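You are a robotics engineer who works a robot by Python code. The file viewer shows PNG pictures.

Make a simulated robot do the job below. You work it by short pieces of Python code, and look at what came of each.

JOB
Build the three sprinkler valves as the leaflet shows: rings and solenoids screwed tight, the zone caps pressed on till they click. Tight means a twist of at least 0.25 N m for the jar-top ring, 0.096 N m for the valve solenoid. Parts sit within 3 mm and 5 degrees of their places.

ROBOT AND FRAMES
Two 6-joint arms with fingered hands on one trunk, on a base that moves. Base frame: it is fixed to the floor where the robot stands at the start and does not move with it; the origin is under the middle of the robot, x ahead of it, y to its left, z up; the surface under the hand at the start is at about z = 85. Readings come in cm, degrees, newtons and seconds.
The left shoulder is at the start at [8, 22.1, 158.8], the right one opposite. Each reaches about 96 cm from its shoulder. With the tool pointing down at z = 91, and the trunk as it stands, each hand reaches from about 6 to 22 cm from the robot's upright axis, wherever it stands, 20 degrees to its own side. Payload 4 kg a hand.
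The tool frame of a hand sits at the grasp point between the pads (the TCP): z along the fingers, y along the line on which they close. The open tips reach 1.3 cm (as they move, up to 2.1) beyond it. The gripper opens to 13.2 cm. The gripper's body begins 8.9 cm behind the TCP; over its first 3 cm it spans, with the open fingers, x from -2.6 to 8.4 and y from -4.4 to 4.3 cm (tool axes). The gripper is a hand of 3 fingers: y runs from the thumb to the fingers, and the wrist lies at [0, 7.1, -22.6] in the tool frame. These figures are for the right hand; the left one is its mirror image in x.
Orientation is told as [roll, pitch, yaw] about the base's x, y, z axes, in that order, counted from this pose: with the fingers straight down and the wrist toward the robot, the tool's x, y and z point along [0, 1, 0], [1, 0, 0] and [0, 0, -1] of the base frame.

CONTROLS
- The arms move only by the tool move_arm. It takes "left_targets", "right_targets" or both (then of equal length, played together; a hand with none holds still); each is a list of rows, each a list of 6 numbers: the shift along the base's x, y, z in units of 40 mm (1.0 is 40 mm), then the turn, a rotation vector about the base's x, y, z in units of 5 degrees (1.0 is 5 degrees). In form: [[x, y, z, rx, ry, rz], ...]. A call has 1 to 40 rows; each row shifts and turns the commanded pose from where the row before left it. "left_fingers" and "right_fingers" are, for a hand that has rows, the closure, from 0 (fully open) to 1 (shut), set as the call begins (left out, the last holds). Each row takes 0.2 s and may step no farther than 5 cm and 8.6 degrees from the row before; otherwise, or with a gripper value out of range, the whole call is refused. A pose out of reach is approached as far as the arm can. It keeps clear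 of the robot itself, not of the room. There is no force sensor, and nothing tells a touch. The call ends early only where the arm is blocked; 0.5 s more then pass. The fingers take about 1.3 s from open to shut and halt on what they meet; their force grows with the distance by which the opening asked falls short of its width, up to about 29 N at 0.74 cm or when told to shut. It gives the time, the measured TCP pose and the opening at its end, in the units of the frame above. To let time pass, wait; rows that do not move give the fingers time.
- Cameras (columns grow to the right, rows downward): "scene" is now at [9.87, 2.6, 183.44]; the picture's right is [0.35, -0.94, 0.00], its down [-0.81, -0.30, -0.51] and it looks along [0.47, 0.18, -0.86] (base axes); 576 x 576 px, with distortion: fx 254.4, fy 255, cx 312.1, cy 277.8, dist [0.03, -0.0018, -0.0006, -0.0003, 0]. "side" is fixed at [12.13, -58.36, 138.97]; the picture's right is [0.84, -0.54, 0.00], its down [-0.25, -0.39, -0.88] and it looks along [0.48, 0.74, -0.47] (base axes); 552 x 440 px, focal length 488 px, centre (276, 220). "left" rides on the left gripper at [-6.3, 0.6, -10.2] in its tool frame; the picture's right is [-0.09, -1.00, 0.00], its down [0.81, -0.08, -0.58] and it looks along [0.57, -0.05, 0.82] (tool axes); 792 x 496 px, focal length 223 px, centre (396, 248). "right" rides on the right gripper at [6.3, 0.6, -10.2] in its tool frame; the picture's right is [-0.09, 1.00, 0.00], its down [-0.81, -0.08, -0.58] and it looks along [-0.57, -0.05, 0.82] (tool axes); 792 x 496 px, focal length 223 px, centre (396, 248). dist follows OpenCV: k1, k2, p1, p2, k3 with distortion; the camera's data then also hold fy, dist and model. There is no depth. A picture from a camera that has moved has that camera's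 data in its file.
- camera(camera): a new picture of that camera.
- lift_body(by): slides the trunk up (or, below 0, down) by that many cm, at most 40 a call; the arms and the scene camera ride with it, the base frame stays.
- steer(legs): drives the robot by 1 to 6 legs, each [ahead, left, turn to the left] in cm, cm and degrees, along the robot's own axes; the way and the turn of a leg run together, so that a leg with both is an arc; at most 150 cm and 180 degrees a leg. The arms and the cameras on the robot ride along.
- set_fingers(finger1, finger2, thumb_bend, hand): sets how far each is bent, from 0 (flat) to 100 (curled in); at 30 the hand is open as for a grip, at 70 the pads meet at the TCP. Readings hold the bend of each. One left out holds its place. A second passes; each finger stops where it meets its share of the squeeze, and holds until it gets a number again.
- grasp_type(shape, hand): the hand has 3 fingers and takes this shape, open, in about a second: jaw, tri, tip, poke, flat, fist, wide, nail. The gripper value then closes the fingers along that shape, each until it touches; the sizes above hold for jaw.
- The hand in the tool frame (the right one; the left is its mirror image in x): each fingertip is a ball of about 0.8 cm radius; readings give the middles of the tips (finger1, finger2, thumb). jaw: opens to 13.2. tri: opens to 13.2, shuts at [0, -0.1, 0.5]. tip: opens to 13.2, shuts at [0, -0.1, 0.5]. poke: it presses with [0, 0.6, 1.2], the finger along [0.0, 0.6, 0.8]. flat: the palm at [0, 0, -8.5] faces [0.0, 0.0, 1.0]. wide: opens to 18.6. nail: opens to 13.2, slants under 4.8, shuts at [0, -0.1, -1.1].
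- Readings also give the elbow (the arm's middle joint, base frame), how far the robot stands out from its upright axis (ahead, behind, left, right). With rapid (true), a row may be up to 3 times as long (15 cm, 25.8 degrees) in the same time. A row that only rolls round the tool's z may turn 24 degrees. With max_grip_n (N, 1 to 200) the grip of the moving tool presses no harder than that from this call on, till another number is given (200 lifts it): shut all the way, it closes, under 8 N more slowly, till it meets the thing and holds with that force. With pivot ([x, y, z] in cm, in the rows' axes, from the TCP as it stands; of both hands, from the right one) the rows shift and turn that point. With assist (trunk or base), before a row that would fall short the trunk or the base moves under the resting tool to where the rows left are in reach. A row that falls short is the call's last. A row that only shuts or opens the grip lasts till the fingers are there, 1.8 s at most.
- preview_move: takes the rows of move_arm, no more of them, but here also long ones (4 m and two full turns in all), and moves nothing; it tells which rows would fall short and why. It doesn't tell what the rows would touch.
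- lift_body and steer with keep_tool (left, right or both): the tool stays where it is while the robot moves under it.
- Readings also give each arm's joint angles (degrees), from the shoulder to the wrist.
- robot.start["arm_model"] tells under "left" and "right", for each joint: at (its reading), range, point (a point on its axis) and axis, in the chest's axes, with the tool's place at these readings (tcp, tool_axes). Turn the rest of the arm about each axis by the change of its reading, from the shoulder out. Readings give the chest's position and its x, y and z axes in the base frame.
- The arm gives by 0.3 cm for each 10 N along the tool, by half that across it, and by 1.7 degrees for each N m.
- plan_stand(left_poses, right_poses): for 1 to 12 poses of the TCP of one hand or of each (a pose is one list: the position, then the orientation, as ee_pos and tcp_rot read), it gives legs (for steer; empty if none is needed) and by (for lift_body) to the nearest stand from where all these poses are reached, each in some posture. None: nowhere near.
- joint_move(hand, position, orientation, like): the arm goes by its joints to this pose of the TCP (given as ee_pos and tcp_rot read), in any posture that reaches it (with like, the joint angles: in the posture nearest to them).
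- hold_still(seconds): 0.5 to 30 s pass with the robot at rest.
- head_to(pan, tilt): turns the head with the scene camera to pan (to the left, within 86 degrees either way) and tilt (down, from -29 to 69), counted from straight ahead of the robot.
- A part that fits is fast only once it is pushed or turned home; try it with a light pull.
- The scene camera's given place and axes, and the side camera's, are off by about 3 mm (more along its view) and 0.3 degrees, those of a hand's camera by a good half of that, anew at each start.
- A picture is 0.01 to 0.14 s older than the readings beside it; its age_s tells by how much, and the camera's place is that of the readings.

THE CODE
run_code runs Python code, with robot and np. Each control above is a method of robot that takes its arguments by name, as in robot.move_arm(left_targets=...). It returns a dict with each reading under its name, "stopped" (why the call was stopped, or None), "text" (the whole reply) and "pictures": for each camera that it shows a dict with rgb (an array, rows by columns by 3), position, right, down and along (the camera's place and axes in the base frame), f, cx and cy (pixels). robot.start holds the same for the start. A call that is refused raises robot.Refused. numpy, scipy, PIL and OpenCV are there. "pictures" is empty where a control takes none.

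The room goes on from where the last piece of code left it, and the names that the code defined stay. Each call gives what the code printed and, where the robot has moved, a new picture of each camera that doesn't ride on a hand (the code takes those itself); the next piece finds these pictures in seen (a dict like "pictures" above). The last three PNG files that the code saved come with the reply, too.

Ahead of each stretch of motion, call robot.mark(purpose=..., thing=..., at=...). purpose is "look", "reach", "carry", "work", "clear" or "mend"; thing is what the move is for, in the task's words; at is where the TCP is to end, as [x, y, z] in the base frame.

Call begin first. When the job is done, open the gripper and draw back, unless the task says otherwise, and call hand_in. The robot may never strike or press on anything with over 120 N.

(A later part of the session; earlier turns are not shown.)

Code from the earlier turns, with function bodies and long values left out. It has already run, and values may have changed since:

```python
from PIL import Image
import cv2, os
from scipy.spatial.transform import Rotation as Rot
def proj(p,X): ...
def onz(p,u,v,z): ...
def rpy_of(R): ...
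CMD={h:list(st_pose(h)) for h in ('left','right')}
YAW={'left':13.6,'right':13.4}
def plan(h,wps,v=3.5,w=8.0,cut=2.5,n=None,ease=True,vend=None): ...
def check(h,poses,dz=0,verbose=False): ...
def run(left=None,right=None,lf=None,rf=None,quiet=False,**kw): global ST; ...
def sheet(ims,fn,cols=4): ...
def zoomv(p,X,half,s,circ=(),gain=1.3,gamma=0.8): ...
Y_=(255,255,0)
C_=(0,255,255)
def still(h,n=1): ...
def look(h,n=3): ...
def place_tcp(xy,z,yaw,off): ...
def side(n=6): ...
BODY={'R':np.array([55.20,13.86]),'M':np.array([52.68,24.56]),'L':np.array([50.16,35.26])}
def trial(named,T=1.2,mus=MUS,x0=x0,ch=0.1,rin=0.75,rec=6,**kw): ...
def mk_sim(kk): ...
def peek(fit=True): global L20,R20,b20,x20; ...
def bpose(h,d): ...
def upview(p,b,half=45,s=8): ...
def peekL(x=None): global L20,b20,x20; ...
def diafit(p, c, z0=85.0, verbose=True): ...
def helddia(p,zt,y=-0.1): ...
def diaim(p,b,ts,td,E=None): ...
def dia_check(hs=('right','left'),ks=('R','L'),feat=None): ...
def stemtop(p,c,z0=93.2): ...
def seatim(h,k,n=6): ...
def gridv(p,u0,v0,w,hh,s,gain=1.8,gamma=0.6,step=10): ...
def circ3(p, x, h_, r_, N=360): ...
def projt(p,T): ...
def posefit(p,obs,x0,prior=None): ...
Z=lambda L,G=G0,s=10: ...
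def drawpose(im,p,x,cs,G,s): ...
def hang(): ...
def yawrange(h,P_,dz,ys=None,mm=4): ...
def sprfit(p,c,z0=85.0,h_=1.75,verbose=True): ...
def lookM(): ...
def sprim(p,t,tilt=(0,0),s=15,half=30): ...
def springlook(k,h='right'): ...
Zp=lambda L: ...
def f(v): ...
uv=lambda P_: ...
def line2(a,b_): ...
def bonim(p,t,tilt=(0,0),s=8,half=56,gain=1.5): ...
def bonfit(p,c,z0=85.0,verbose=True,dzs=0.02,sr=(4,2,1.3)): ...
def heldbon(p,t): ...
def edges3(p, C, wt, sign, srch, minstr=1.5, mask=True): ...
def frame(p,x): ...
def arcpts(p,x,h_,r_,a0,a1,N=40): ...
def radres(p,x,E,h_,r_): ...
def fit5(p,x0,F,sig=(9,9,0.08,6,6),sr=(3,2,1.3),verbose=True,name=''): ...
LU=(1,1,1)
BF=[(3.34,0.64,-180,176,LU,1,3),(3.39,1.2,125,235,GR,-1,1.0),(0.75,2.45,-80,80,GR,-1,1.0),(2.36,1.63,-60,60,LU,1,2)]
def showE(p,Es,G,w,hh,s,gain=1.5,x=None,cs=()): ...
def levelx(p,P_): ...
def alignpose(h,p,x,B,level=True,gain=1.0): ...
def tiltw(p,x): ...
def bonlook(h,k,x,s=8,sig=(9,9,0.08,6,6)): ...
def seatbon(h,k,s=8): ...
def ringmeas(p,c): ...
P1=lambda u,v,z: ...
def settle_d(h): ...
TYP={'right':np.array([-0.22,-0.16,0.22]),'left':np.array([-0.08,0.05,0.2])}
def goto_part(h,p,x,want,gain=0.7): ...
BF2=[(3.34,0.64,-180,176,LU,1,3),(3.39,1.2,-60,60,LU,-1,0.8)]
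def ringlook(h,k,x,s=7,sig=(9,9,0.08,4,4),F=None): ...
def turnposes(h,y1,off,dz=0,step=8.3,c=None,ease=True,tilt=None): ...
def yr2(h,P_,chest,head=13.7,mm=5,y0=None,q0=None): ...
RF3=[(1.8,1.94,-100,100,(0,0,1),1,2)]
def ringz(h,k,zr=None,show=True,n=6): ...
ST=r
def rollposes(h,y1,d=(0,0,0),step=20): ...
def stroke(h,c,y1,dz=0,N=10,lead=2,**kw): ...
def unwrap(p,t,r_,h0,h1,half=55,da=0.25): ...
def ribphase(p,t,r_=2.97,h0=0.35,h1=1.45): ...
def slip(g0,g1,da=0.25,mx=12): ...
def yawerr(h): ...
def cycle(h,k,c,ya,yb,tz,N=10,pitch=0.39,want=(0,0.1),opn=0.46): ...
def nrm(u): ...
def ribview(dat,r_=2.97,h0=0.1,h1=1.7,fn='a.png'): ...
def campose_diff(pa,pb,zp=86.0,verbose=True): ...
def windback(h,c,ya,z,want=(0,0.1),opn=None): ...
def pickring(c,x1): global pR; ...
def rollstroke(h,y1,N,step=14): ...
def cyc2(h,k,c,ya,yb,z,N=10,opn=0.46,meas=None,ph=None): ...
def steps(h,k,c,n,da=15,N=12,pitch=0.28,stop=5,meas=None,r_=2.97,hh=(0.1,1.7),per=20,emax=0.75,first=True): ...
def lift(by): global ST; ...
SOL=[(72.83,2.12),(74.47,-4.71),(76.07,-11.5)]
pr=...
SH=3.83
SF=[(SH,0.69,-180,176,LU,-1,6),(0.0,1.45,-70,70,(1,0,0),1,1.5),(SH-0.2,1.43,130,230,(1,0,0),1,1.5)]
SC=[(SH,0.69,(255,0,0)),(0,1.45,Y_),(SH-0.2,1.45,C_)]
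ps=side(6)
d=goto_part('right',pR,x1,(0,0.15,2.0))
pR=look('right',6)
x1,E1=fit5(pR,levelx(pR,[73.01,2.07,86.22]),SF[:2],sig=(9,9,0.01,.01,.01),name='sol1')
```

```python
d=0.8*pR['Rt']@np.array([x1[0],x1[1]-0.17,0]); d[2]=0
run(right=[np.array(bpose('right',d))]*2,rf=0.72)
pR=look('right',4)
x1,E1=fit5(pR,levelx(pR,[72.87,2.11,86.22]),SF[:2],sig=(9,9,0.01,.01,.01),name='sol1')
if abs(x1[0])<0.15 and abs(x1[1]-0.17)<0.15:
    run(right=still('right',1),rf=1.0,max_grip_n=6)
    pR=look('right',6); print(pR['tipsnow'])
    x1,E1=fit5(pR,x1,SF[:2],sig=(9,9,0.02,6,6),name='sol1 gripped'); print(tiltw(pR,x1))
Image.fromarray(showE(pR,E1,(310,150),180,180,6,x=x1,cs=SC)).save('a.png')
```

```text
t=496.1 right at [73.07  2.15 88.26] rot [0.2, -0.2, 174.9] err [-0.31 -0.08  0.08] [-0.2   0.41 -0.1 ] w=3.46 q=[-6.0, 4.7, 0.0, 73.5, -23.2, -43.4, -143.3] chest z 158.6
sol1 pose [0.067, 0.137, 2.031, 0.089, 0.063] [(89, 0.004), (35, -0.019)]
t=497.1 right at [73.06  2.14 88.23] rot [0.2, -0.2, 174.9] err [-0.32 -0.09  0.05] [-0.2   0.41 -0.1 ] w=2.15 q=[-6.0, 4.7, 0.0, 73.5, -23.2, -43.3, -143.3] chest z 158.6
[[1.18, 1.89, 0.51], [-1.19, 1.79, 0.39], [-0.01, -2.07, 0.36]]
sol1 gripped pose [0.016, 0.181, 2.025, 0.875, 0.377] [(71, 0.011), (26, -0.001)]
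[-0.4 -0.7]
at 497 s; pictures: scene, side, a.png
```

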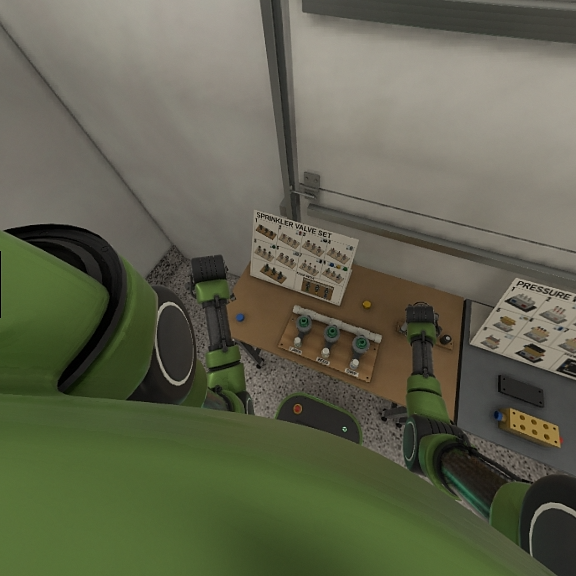

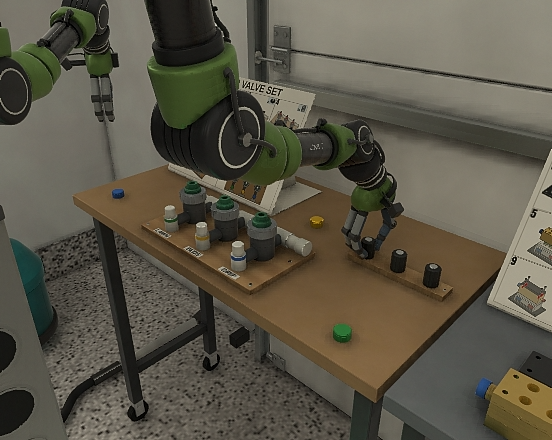

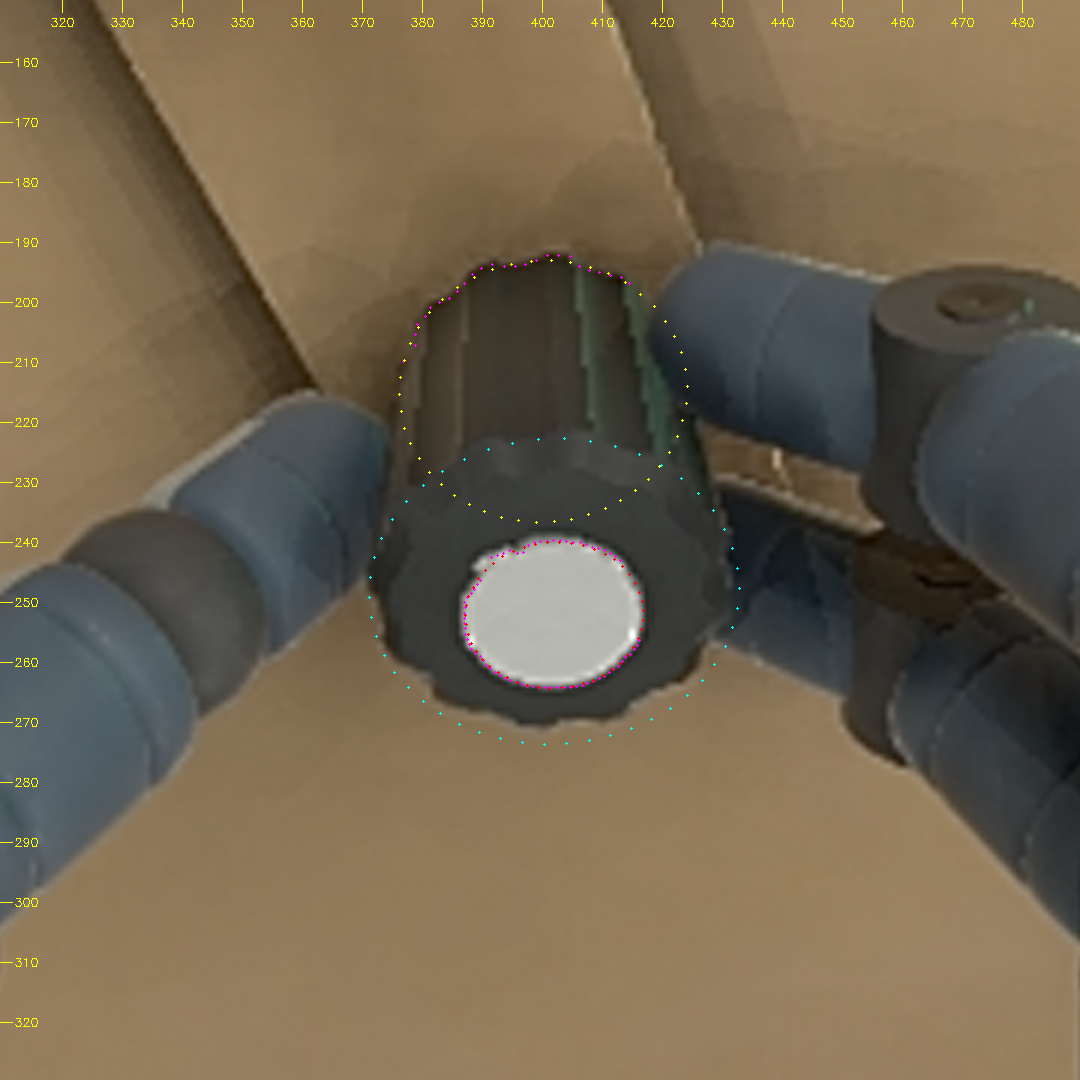

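```python
xg=x1.copy()
robot.mark(purpose='carry',thing='valve solenoid',at=[50.3,35.3,99.0])
p0=CMD['right'][0].copy()
run(right=[np.array([*(p0+[0,0,z]),175,0,0]) for z in (0.5,1.3,2.3,3.6,5.0,6.0)])
pR=look('right',6); x1,E1=fit5(pR,xg,SF[:2],sig=(9,9,0.05,6,6),name='sol1 lifted'); print(tiltw(pR,x1),pR['tipsnow'])
ps=side(12); o=frame(pR,x1)[0]; print(o)
a=zoomv(ps,o,30,14,circ=[(o,o[2],1.45,(255,255,0)),(o,o[2]+3.83,0.69,(255,0,0))],gain=1.6,gamma=0.7)
b=showE(pR,E1,(330,130),140,140,6,x=x1,cs=SC)
Image.fromarray(np.hstack([a,b])).save('a.png')
```

```text
t=498.8 right at [73.12  2.28 94.34] rot [0.2, -0.2, 174.9] err [-0.26  0.05  0.16] [-0.18  0.22 -0.1 ] w=2.14 q=[-6.1, 2.6, 0.0, 86.3, -19.8, -53.3, -148.5] chest z 158.6
sol1 lifted pose [0.029, 0.216, 1.988, 1.073, 0.819] [(72, 0.005), (27, 0.004)]
[-0.8 -0.9] [[1.18, 1.89, 0.51], [-1.19, 1.79, 0.39], [0.0, -1.9, 0.44]]
[72.92  2.22 92.32]
at 499 s; pictures: scene, side, a.png
```

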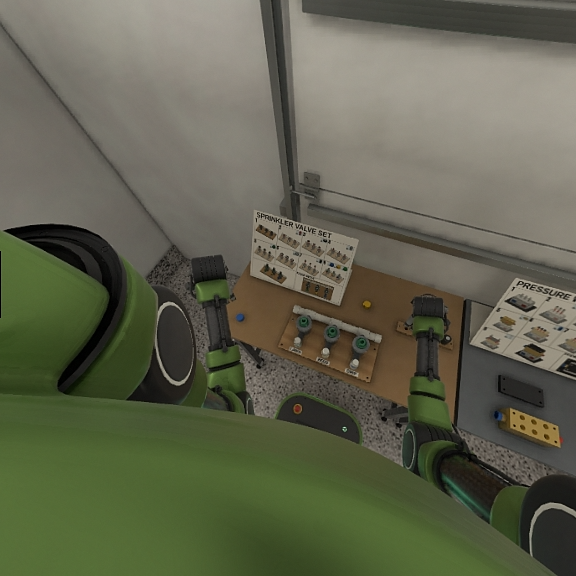

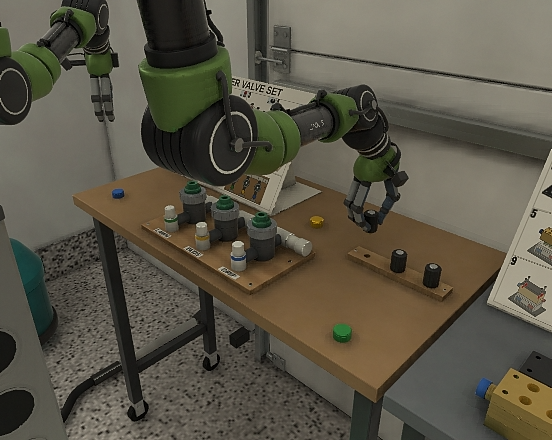

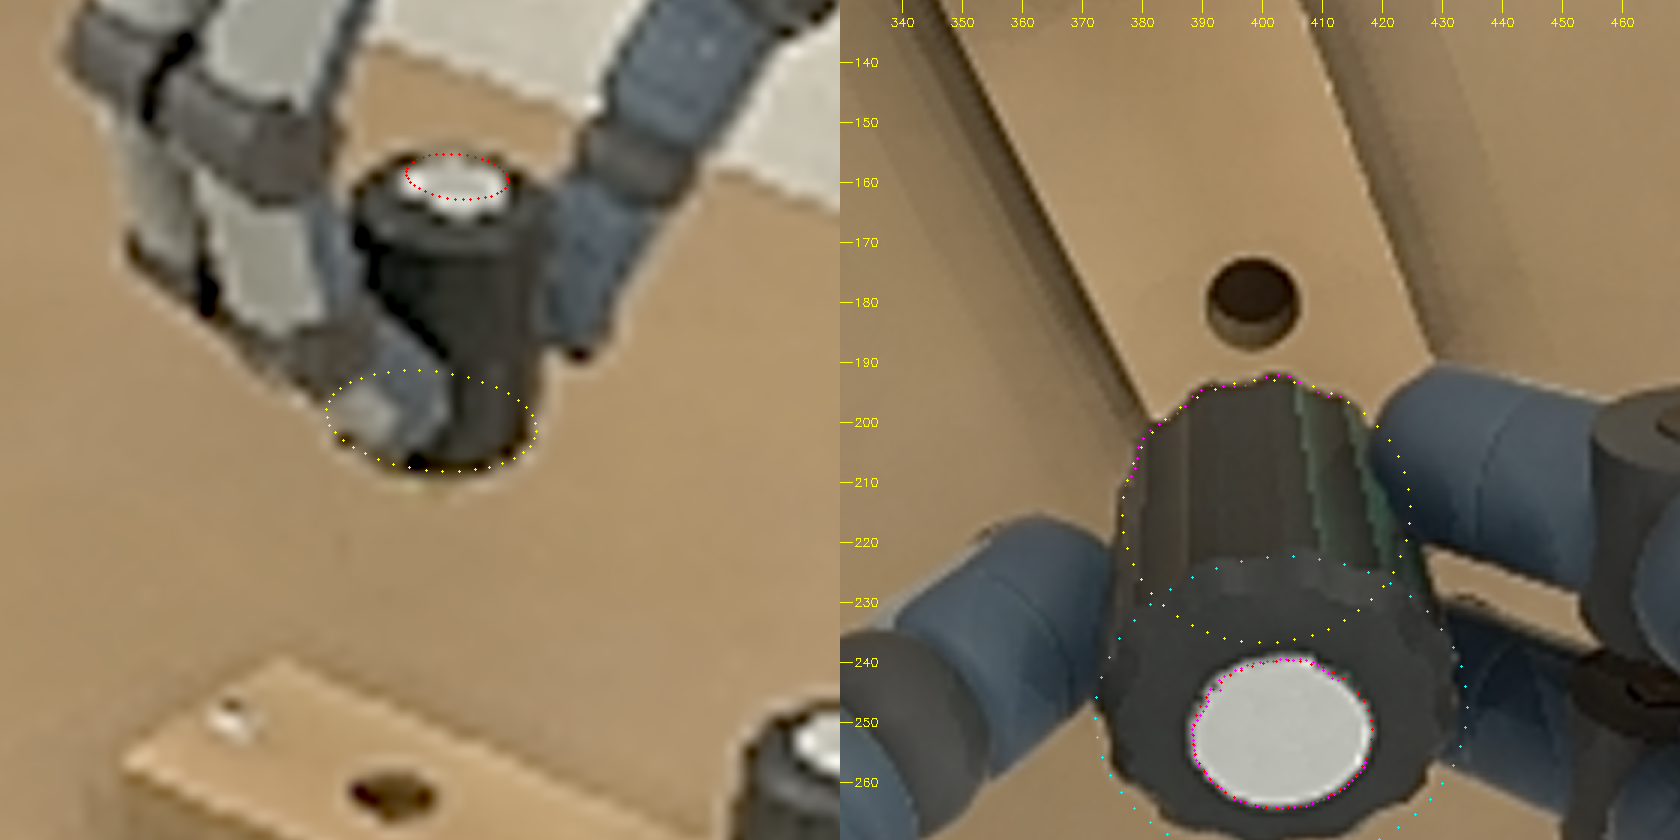

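```python
ps=side(30); u,v=proj(ps,o).astype(int); print(u,v, np.degrees(np.arcsin((ps['position'][2]-o[2])/np.linalg.norm(ps['position']-o))))
cr=ps['fl'][v-4:v+16,u-14:u+14]; bg=np.median(cr[-4:].reshape(-1,3),0)
a=cv2.resize(np.clip(128+(cr-bg)*8,0,255).astype(np.uint8),None,fx=30,fy=30,interpolation=cv2.INTER_NEAREST)
c0=onz(pR,398.5,180.3,86.22); print(c0, np.linalg.norm(onz(pR,390.7,180.3,86.22)-onz(pR,406.2,180.3,86.22))/2)
Image.fromarray(a).save('a.png')
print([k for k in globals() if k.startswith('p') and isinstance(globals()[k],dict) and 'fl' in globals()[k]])
```

```text
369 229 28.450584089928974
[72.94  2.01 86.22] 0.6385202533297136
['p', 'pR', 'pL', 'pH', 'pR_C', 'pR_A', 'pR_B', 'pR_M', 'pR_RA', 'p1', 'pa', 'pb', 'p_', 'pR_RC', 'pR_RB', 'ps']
at 499 s; pictures: a.png
```

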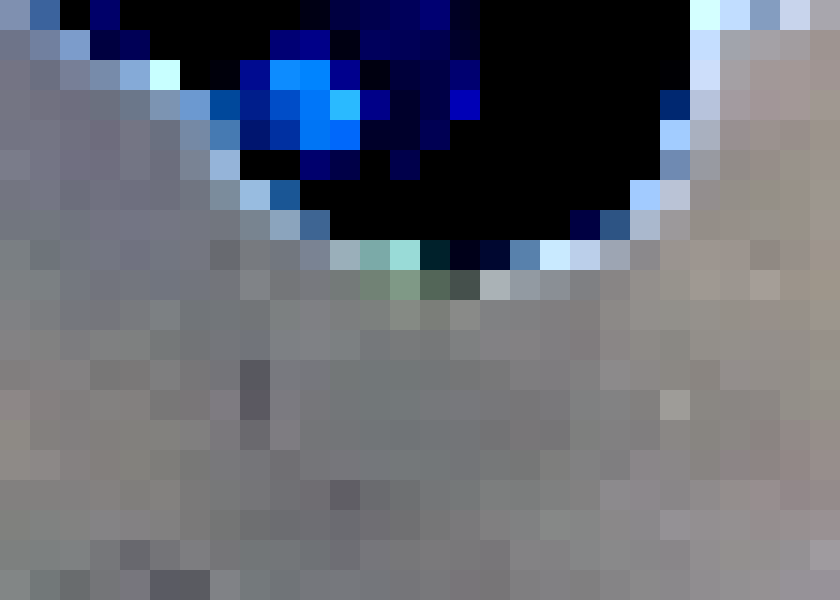

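```python
print(BF,BF2,RF3)
xg=x1.copy()
Pt=place_tcp(np.array(BODY['L'])-TYP['right'][:2],99.8,226,xg[:2])
wps=[(71,5,99.5,180),(57,28,101.5,214),(*Pt[:2],100.8,226),(*Pt,226)]
ps_=plan('right',wps,v=3.6,w=7.5,cut=3); print(len(ps_),check('right',ps_))
print(yr2('right',[50.4,35.4,97.5],ST['chest position']))
```

```text
[(3.34, 0.64, -180, 176, (1, 1, 1), 1, 3), (3.39, 1.2, 125, 235, (-1, 2, -1), -1, 1.0), (0.75, 2.45, -80, 80, (-1, 2, -1), -1, 1.0), (2.36, 1.63, -60, 60, (1, 1, 1), 1, 2)] [(3.34, 0.64, -180, 176, (1, 1, 1), 1, 3), (3.39, 1.2, -60, 60, (1, 1, 1), -1, 0.8)] [(1.8, 1.94, -100, 100, (0, 0, 1), 1, 2)]
14 ((np.float64(16.7), 12, array([ -53.,    9.,   89.,  -16.,  -61., -155.])), array([ -54.,   10.,   87.,  -16.,  -59., -155.]))
([234, 118], 50.5)
at 499 s; pictures: none, as the robot has not moved
```

```python
run(right=ps_+ps_[-1:]*1)
pR=look('right',8); x1,E1=fit5(pR,xg,SF[:2],sig=(9,9,0.05,6,6),name='sol1'); print(tiltw(pR,x1),frame(pR,x1)[0])
xb0=levelx(pR,[*BODY['L'],91.87])
im=showE(pR,E1,(330,120),140,160,7,x=x1,cs=SC,gain=2.2)
im=drawpose(im,pR,xb0,[(3.34,0.64,(255,0,0)),(3.39,1.2,(255,255,0)),(2.36,1.63,(0,255,255)),(2.3,1.88,(255,0,255))],(330,120),7)
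Image.fromarray(np.hstack([im,gridv(pR,330,120,140,160,7,gain=2.2)])).save('a.png')
ps=side(16); o=frame(pR,x1)[0]
Image.fromarray(zoomv(ps,o,30,16,circ=[(o,o[2],1.45,(255,255,0)),(o,o[2]+3.83,0.69,(255,0,0))],gain=1.8,gamma=0.7)).save('b.png')
```

```text
t=502.1 right at [50.3  35.57 99.88] rot [0.2, -0.4, -134.2] err [-0.24  0.03  0.08] [-0.43  0.13 -0.2 ] w=2.11 q=[-54.3, 9.1, 0.0, 87.5, -16.3, -60.1, -154.5] chest z 158.69
sol1 pose [0.069, 0.251, 1.934, 1.209, 0.184] [(72, 0.005), (12, -0.0)]
[ 1.  -0.7] [50.12 35.32 97.91]
at 502 s; pictures: scene, side, a.png, b.png
```

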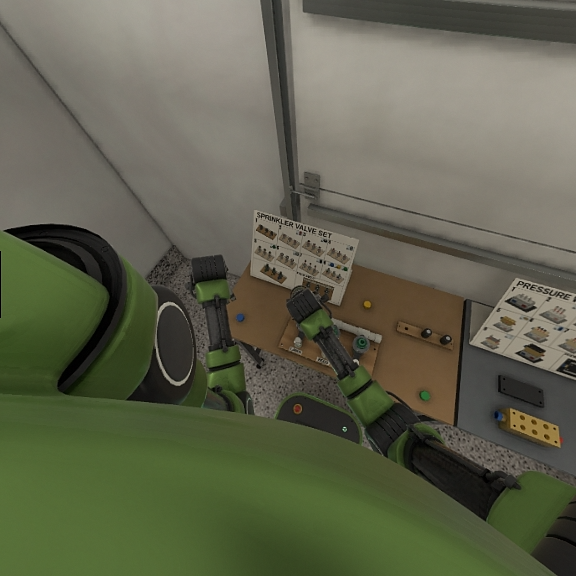

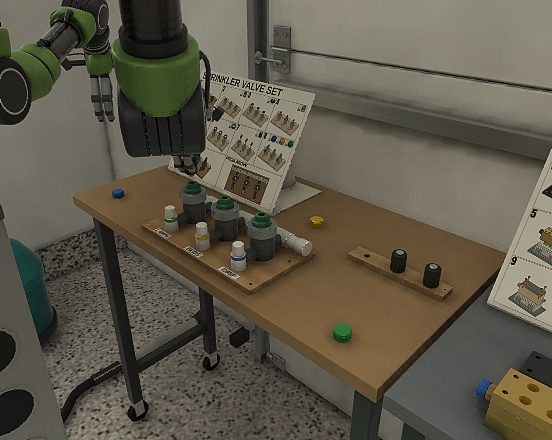

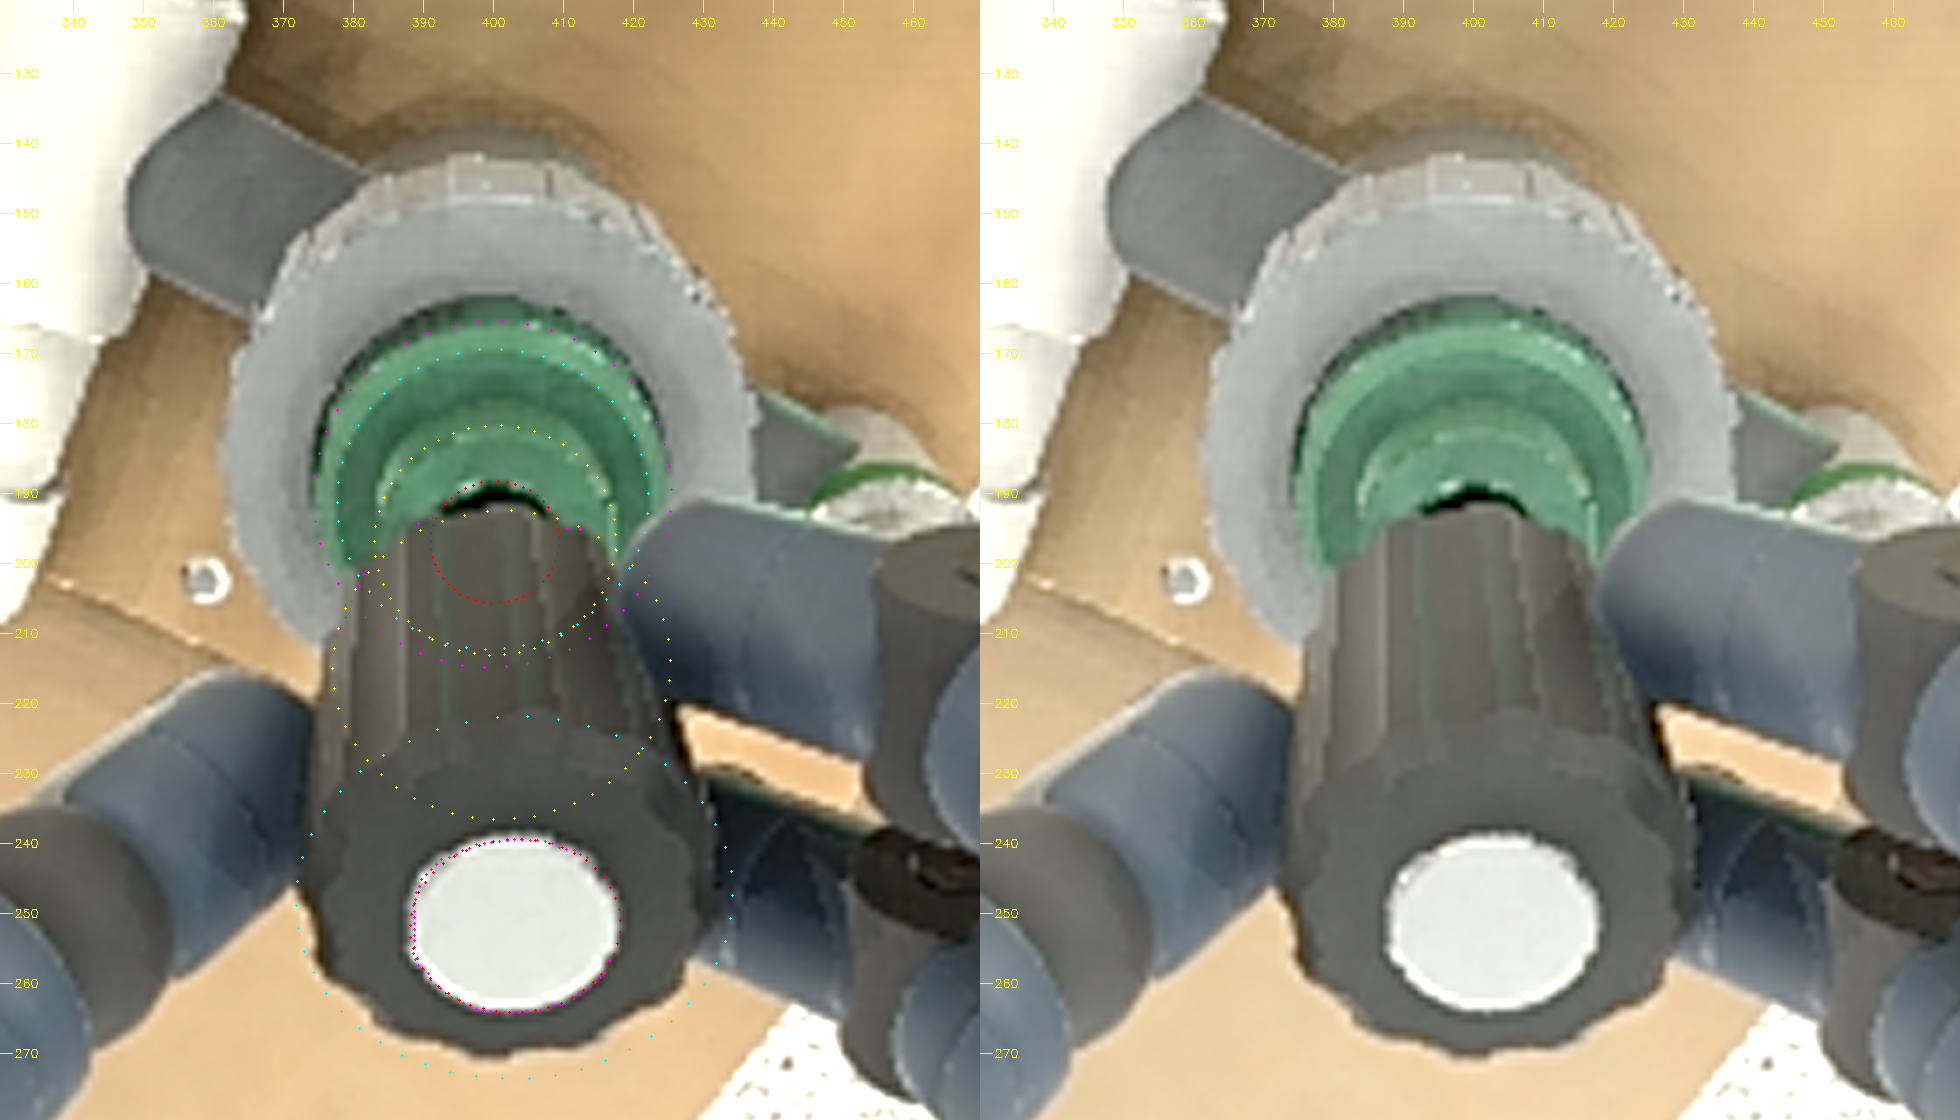

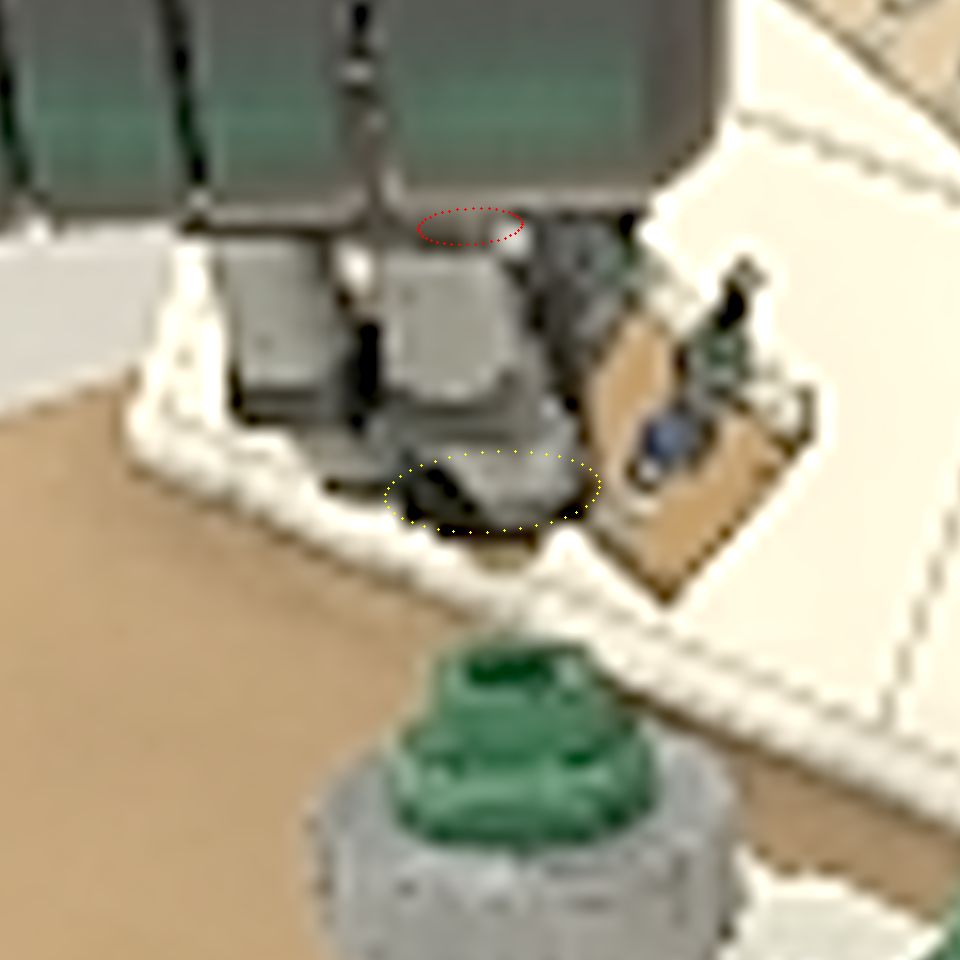

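```python
SFG=[SF[0],(0.0,1.45,-60,60,(0,1,0),1,1.5)]
BN=[(2.36,1.63,-75,75,(1,1,1),1,1.5)]
def bonfit(p,k,F=BN,x0=None,sr=(3,2,1.3),verbose=True):
    xb,Eb=fit5(p,levelx(p,[*BODY[k],91.87]) if x0 is None else x0,F,sig=(9,9,0.01,.01,.01),sr=sr,verbose=verbose,name='bonnet')
    return xb,Eb
x1,E1=fit5(pR,xg,SFG,sig=(9,9,0.03,6,6),name='sol1'); print(tiltw(pR,x1),frame(pR,x1)[0])
for F in (BN,[(3.34,0.64,-50,50,(1,1,1),1,3)],BN+[(3.34,0.64,-50,50,(1,1,1),1,3)],[(1.38,1.94,-95,95,(0,0,1),1,2)]):
    xb,Eb=bonfit(pR,'L',F); print('   ',frame(pR,xb)[0])
xb,Eb=bonfit(pR,'L')
im=showE(pR,E1+Eb,(350,150),100,130,9,x=x1,cs=SC,gain=2.2); Image.fromarray(im).save('a.png')
```

```text
sol1 pose [0.064, 0.22, 1.961, 0.982, 0.619] [(72, 0.01), (15, -0.002)]
[ 0.5 -0.8] [50.14 35.34 97.88]
bonnet pose [0.105, 0.256, 7.971, 0.066, 0.373] [(37, 0.006)]
    [50.12 35.25 91.87]
bonnet pose [0.079, 0.253, 7.971, 0.066, 0.373] [(25, 0.006)]
    [50.1  35.27 91.87]
bonnet pose [0.094, 0.255, 7.97, 0.066, 0.373] [(37, 0.013), (25, -0.007)]
    [50.11 35.26 91.87]
bonnet pose [0.095, 0.239, 7.97, 0.066, 0.373] [(45, 0.007)]
    [50.12 35.27 91.87]
bonnet pose [0.105, 0.256, 7.971, 0.066, 0.373] [(37, 0.006)]
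at 502 s; pictures: a.png
```

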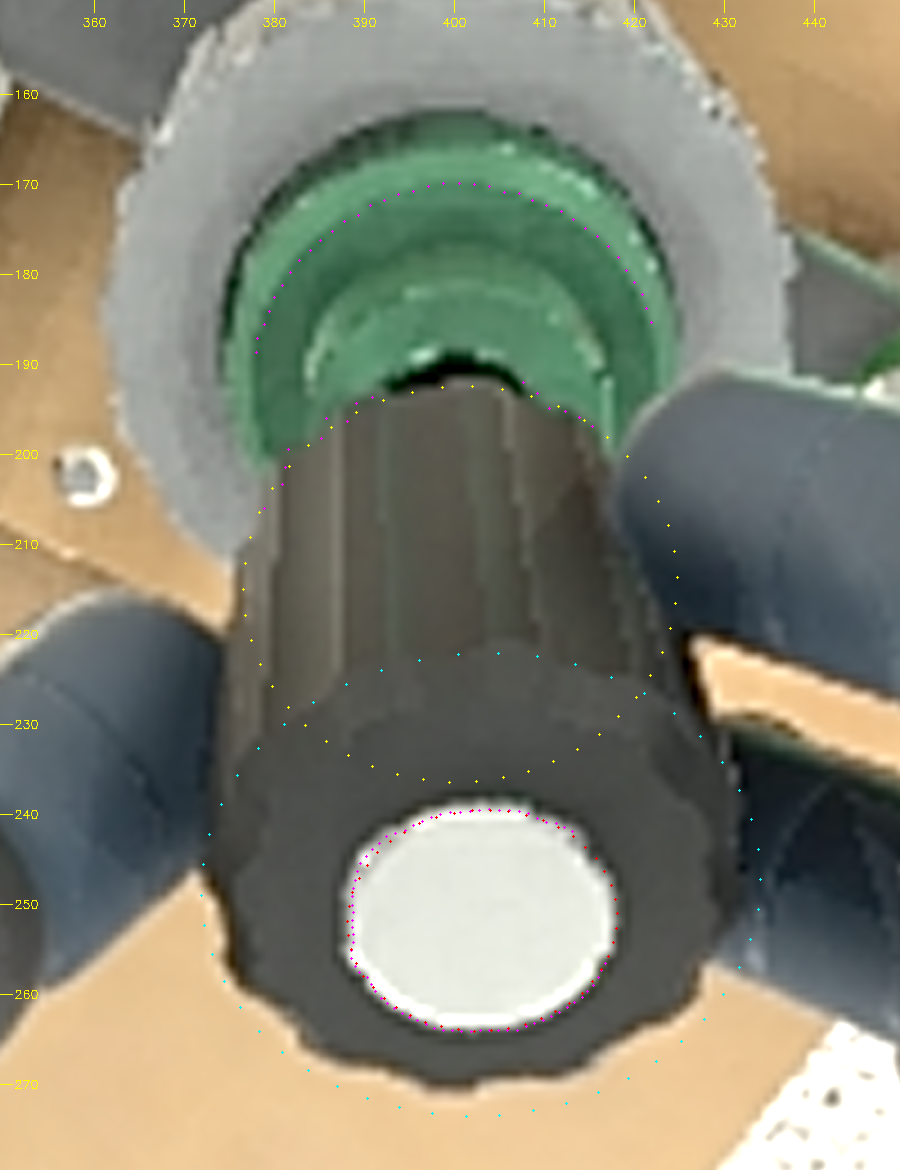

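```python
ob=frame(pR,xb)[0]; xg=x1.copy()
w=alignpose('right',pR,x1,[ob[0],ob[1],96.4],gain=0.8); print(w,CMD['right'][0])
ps_=plan('right',[w],v=0.8); run(right=ps_+ps_[-1:])
def solmeas(k,xg,n=6,zs=0.03,F=None):
    p=look('right',n); x,E=fit5(p,xg,F or SFG,sig=(9,9,zs,6,6),name='sol'); xb,Eb=bonfit(p,k,verbose=False); o=frame(p,x)[0]; ob=frame(p,xb)[0]
    print('   tilt',tiltw(p,x),'bottom',o.round(2),'bonnet',ob[:2].round(2),len(Eb[0]),'off',(o-ob)[:2].round(2),'tcp',p['tcp'].round(2),'err z',round(ST['right_ee_pos'][2]-CMD['right'][0][2],2))
    return p,x,ob,showE(p,E+Eb,(350,150),100,130,8,x=x,cs=SC,gain=2.0)
pR,x1,ob,im=solmeas('L',xg); Image.fromarray(im).save('a.png')
```

```text
(np.float64(50.511172993546744), np.float64(35.48761515435362), np.float64(98.31835413570649), np.float64(225.99799398336313), np.float64(0.9145886293145805), np.float64(-0.2513341155301805)) [50.54 35.54 99.8 ]
t=503.6 right at [50.16 35.3  98.43] rot [0.6, -0.6, -134.1] err [-0.35 -0.19  0.11] [-0.03  0.47 -0.1 ] w=2.11 q=[-54.6, 9.2, 0.0, 85.0, -17.2, -58.3, -153.5] chest z 158.69
sol pose [0.217, 0.282, 1.873, -0.349, -0.263] [(71, 0.01), (17, 0.006)]
   tilt [-0.2  1.3] bottom [50.17 35.03 96.41] bonnet [50.21 35.17] 35 off [-0.04 -0.14] tcp [50.21 35.41 98.27] err z 0.11
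at 504 s; pictures: scene, side, a.png
```

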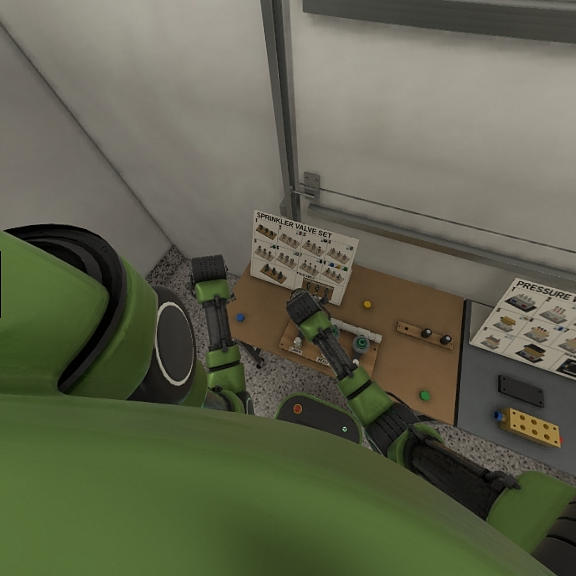

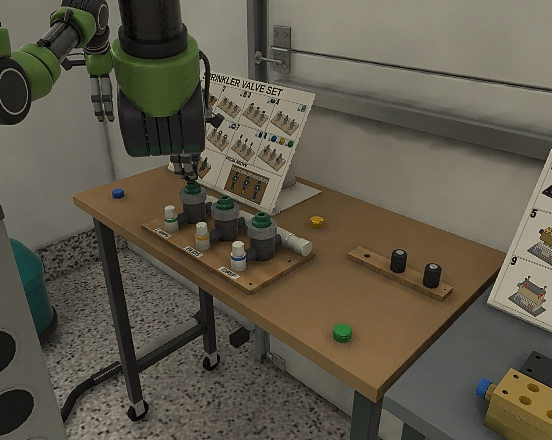

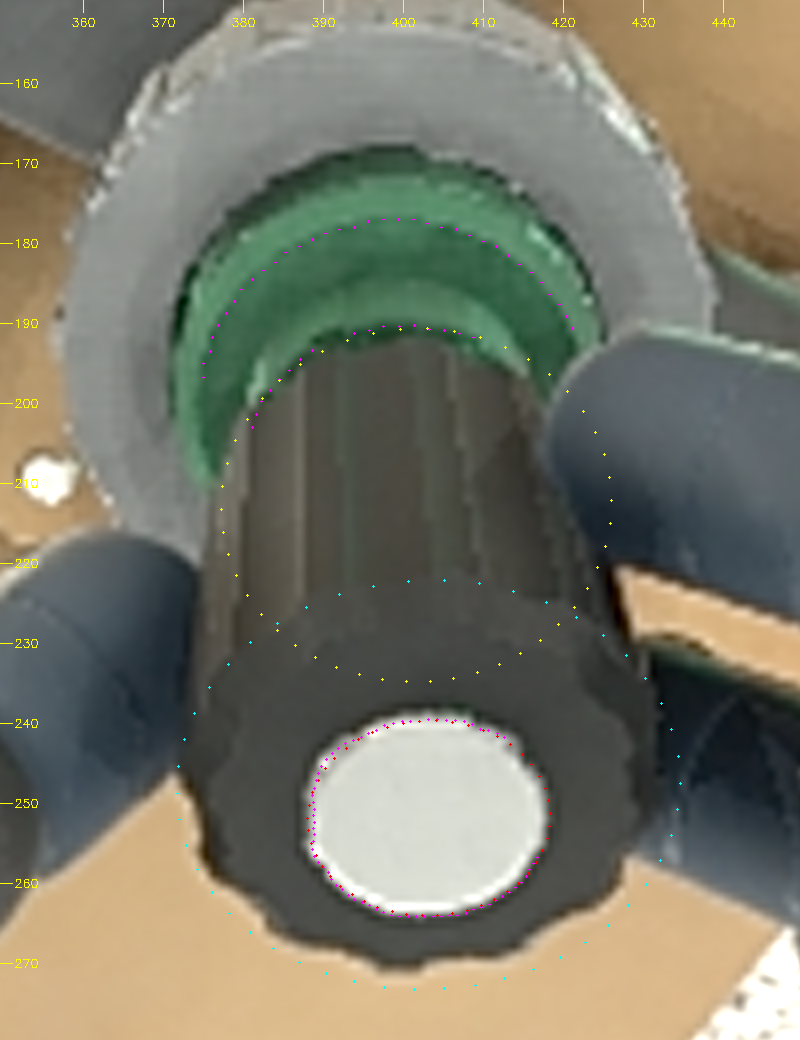

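```python
xg=np.array([0.035,0.215,1.99,1.05,0.75])
def labfit(p,z,x0=(0.1,0.25),free=False,sr=(6,3,1.3)):
    """centre of the white label in the tool frame, for a body bottom at tool z"""
    x,E=fit5(p,np.r_[x0,z,0,0],SF[:1],sig=(9,9,9 if free else 0.001,.01,.01),sr=sr,verbose=False); return x,E
def solmeas(k,xg,n=6,p=None):
    p=p or look('right',n); xl,E=labfit(p,xg[2]); xf,_=labfit(p,xg[2],xl[:2],True,(2,1.3)); xb,Eb=bonfit(p,k,verbose=False); o=frame(p,xg)[0]; ob=frame(p,xb)[0]
    lab=xg[:2]+3.83*np.tan(np.radians(xg[3:]))
    print('label moved',(xl[:2]-lab).round(3),'free z',xf[2].round(2),'tilt',tiltw(p,xg),'bottom',o.round(2),'bonnet',ob[:2].round(2),len(Eb[0]),'off',(o-ob)[:2].round(2),'tcp',p['tcp'].round(2),'err z',round(ST['right_ee_pos'][2]-CMD['right'][0][2],2))
    return p,xl,ob,showE(p,E+Eb,(350,150),100,130,8,x=xg,cs=SC,gain=2.0)
_,xl,ob,im=solmeas('L',xg,p=pR)
print(frame(pR,bonfit(pR,'L',[(1.38,1.94,-80,80,(0,0,1),1,2)])[0])[0])
```

```text
label moved [ 0.   -0.01] free z 1.8 tilt [ 0.1 -0.4] bottom [50.09 35.2  96.29] bonnet [50.21 35.17] 35 off [-0.12  0.03] tcp [50.21 35.41 98.27] err z 0.11
bonnet pose [0.074, 0.101, 6.405, 0.748, 0.54] [(38, 0.006)]
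[50.21 35.18 91.87]
at 504 s; pictures: none, as the robot has not moved
```

```python
w=np.array(bpose('right',[0.09,-0.02,-0.12])); w2=w.copy(); w2[2]-=0.25
run(right=[w,w2,w2]); pR,xl,ob,im=solmeas('L',xg); Image.fromarray(im).save('a.png')
```

```text
t=504.3 right at [50.16 35.36 98.  ] rot [0.6, -0.6, -134.1] err [-0.44 -0.11  0.05] [-0.03  0.47 -0.1 ] w=2.12 q=[-54.4, 9.2, 0.0, 84.5, -17.1, -57.8, -153.5] chest z 158.67
label moved [-0.02 -0.02] free z 1.78 tilt [ 0.1 -0.4] bottom [50.24 35.26 96.  ] bonnet [50.27 35.26] 33 off [-0.03  0.  ] tcp [50.36 35.47 97.99] err z 0.05
at 504 s; pictures: scene, side, a.png
```

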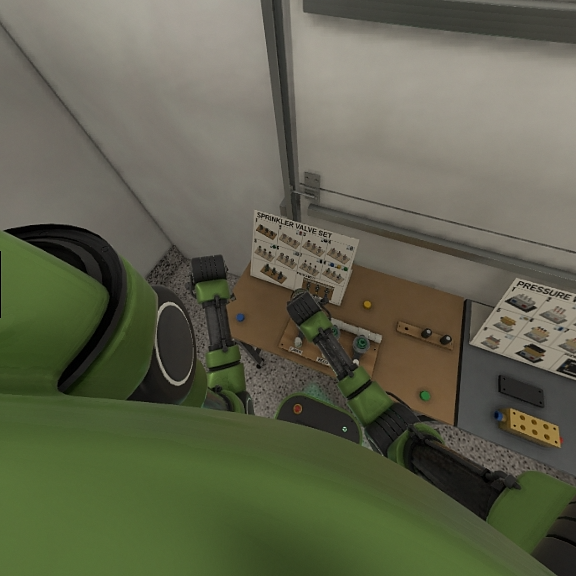

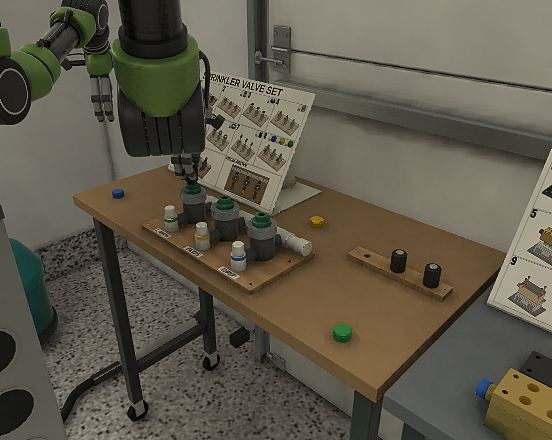

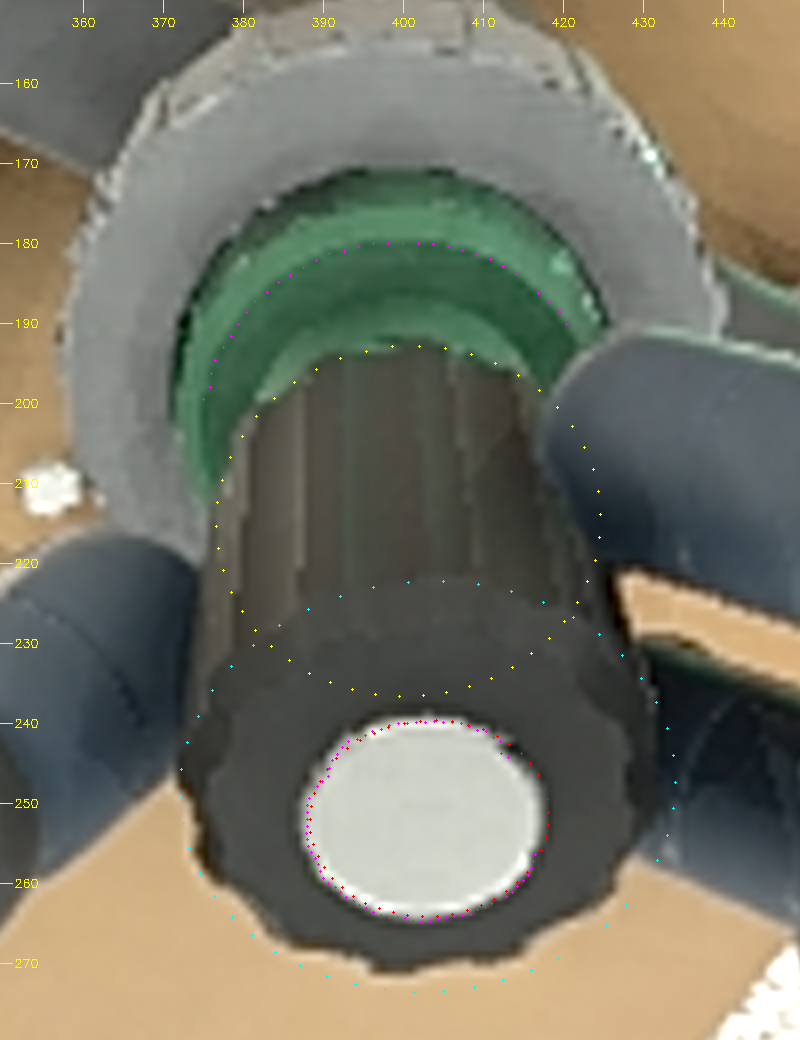

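```python
pa=pR; w=np.array(bpose('right',[0,0,-0.25]))
run(right=[w,w]); pR,xl,ob,im=solmeas('L',xg); Image.fromarray(im).save('a.png'); campose_diff(pa,pR); print(pR['tipsnow'],pa['tipsnow'])
```

```text
t=504.8 right at [50.29 35.31 97.92] rot [0.5, -0.5, -134.1] err [-0.31 -0.16  0.22] [ 0.11  0.47 -0.1 ] w=2.15 q=[-54.3, 9.3, 0.0, 84.2, -17.1, -57.4, -153.5] chest z 158.71
label moved [-0.1  -0.02] free z 1.73 tilt [ 0.  -0.5] bottom [50.15 35.21 95.99] bonnet [50.15 35.21] 33 off [-0. -0.] tcp [50.26 35.42 97.97] err z 0.22
hand turned [ 0.1  -0.02  0.  ] moved [ 0.03 -0.   -0.09] 400 pts, med res 0.089
[[1.18, 1.89, 0.51], [-1.19, 1.79, 0.39], [0.0, -1.9, 0.44]] [[1.18, 1.89, 0.51], [-1.19, 1.79, 0.39], [0.0, -1.9, 0.44]]
at 505 s; pictures: scene, side, a.png
```

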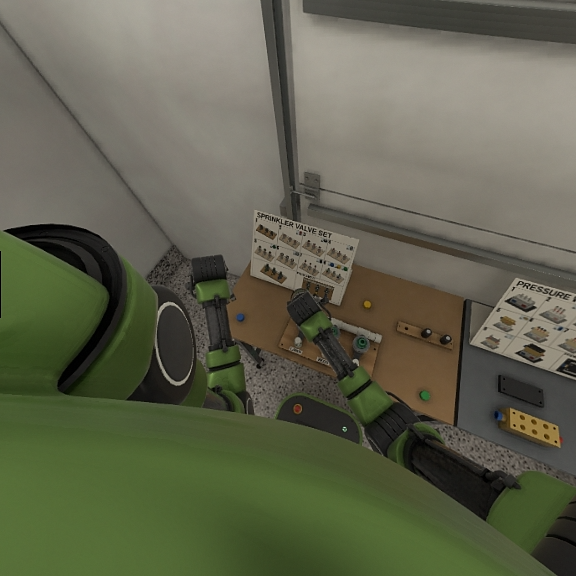

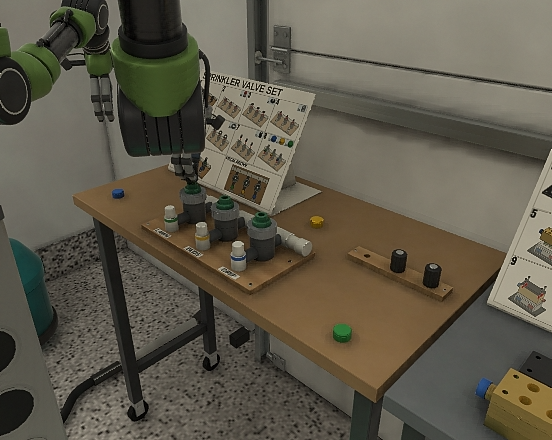

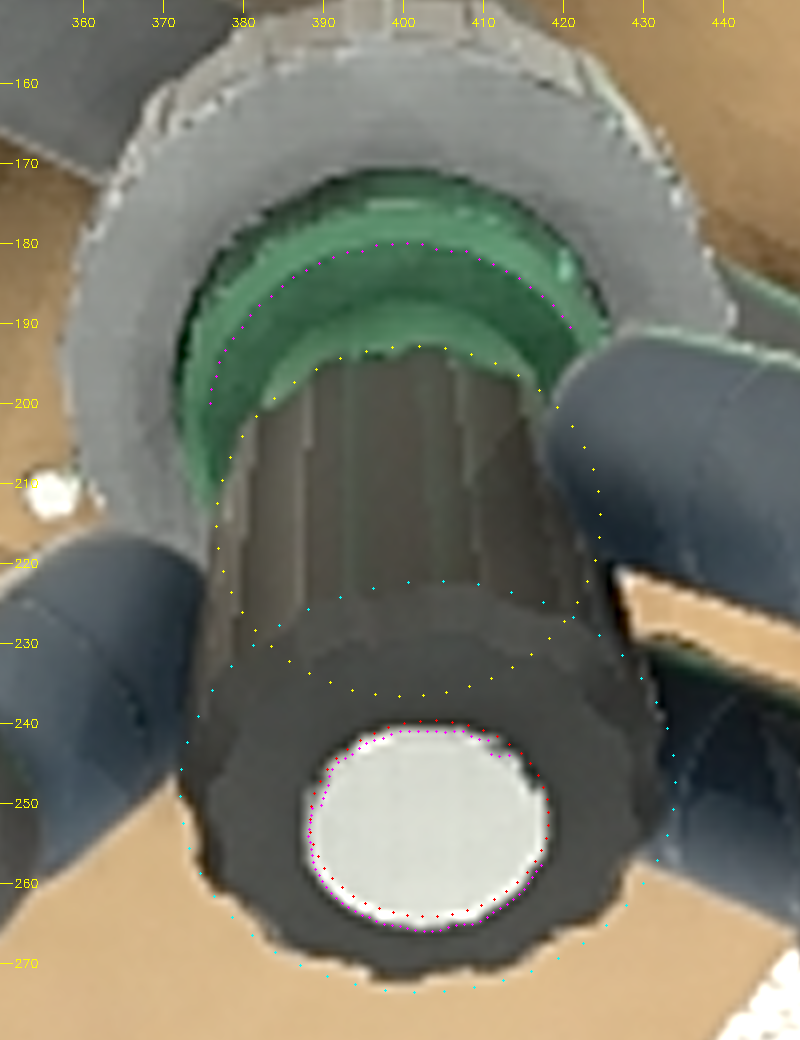

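```python
def spin(h,y1,off,dz=0,step=8.3):
    p0,R0_=CMD[h]; y0=YAW[h]; o3=np.array([off[0],off[1],0.45]); c=p0+R0_@o3
    n=int(np.ceil(abs(y1-y0)/step+0.6)); wt=np.ones(n)
    if n>2: wt[0]=0.75; wt[-1]=0.65
    out=[]
    for f in np.cumsum(wt)/wt.sum():
        y=y0+f*(y1-y0); R_=Rot.from_euler('z',y-y0,degrees=True).as_matrix()@R0_; e=rpy_of(R_)
        out.append(np.array([*(c-R_@o3+[0,0,dz*f]),y+((e[2]-y+180)%360-180),e[0],e[1]]))
    return out
robot.mark(purpose='work',thing='valve solenoid',at=[50.2,35.3,97.9])
ps_=spin('right',126,(0.05,0.22),dz=-0.03); print(check('right',ps_)); cS=CMD['right'][0]+CMD['right'][1]@[0.05,0.22,0.45]; print(cS)
run(right=ps_)
pR,xl,ob,im=solmeas('L',xg); Image.fromarray(im).save('a.png')
```

```text
((np.float64(8.4), 12, array([ -57.,   29.,   55.,  -33., -107.,  -59.])), array([ -57.,   29.,   55.,  -33., -107.,  -59.]))
[50.49 35.27 97.25]
t=507.8 right at [50.3  35.06 97.94] rot [0.7, -0.6, 126.1] err [-0.36 -0.06  0.27] [0.41 0.03 0.1 ] w=2.11 q=[-57.2, 26.7, 0.0, 59.2, -33.0, -108.2, -59.9] chest z 158.81
label moved [-0.1  0. ] free z 1.79 tilt [-0.3  0. ] bottom [50.22 35.17 95.96] bonnet [50.23 35.19] 32 off [-0.01 -0.02] tcp [50.41 35.02 97.94] err z 0.27
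at 508 s; pictures: scene, side, a.png
```

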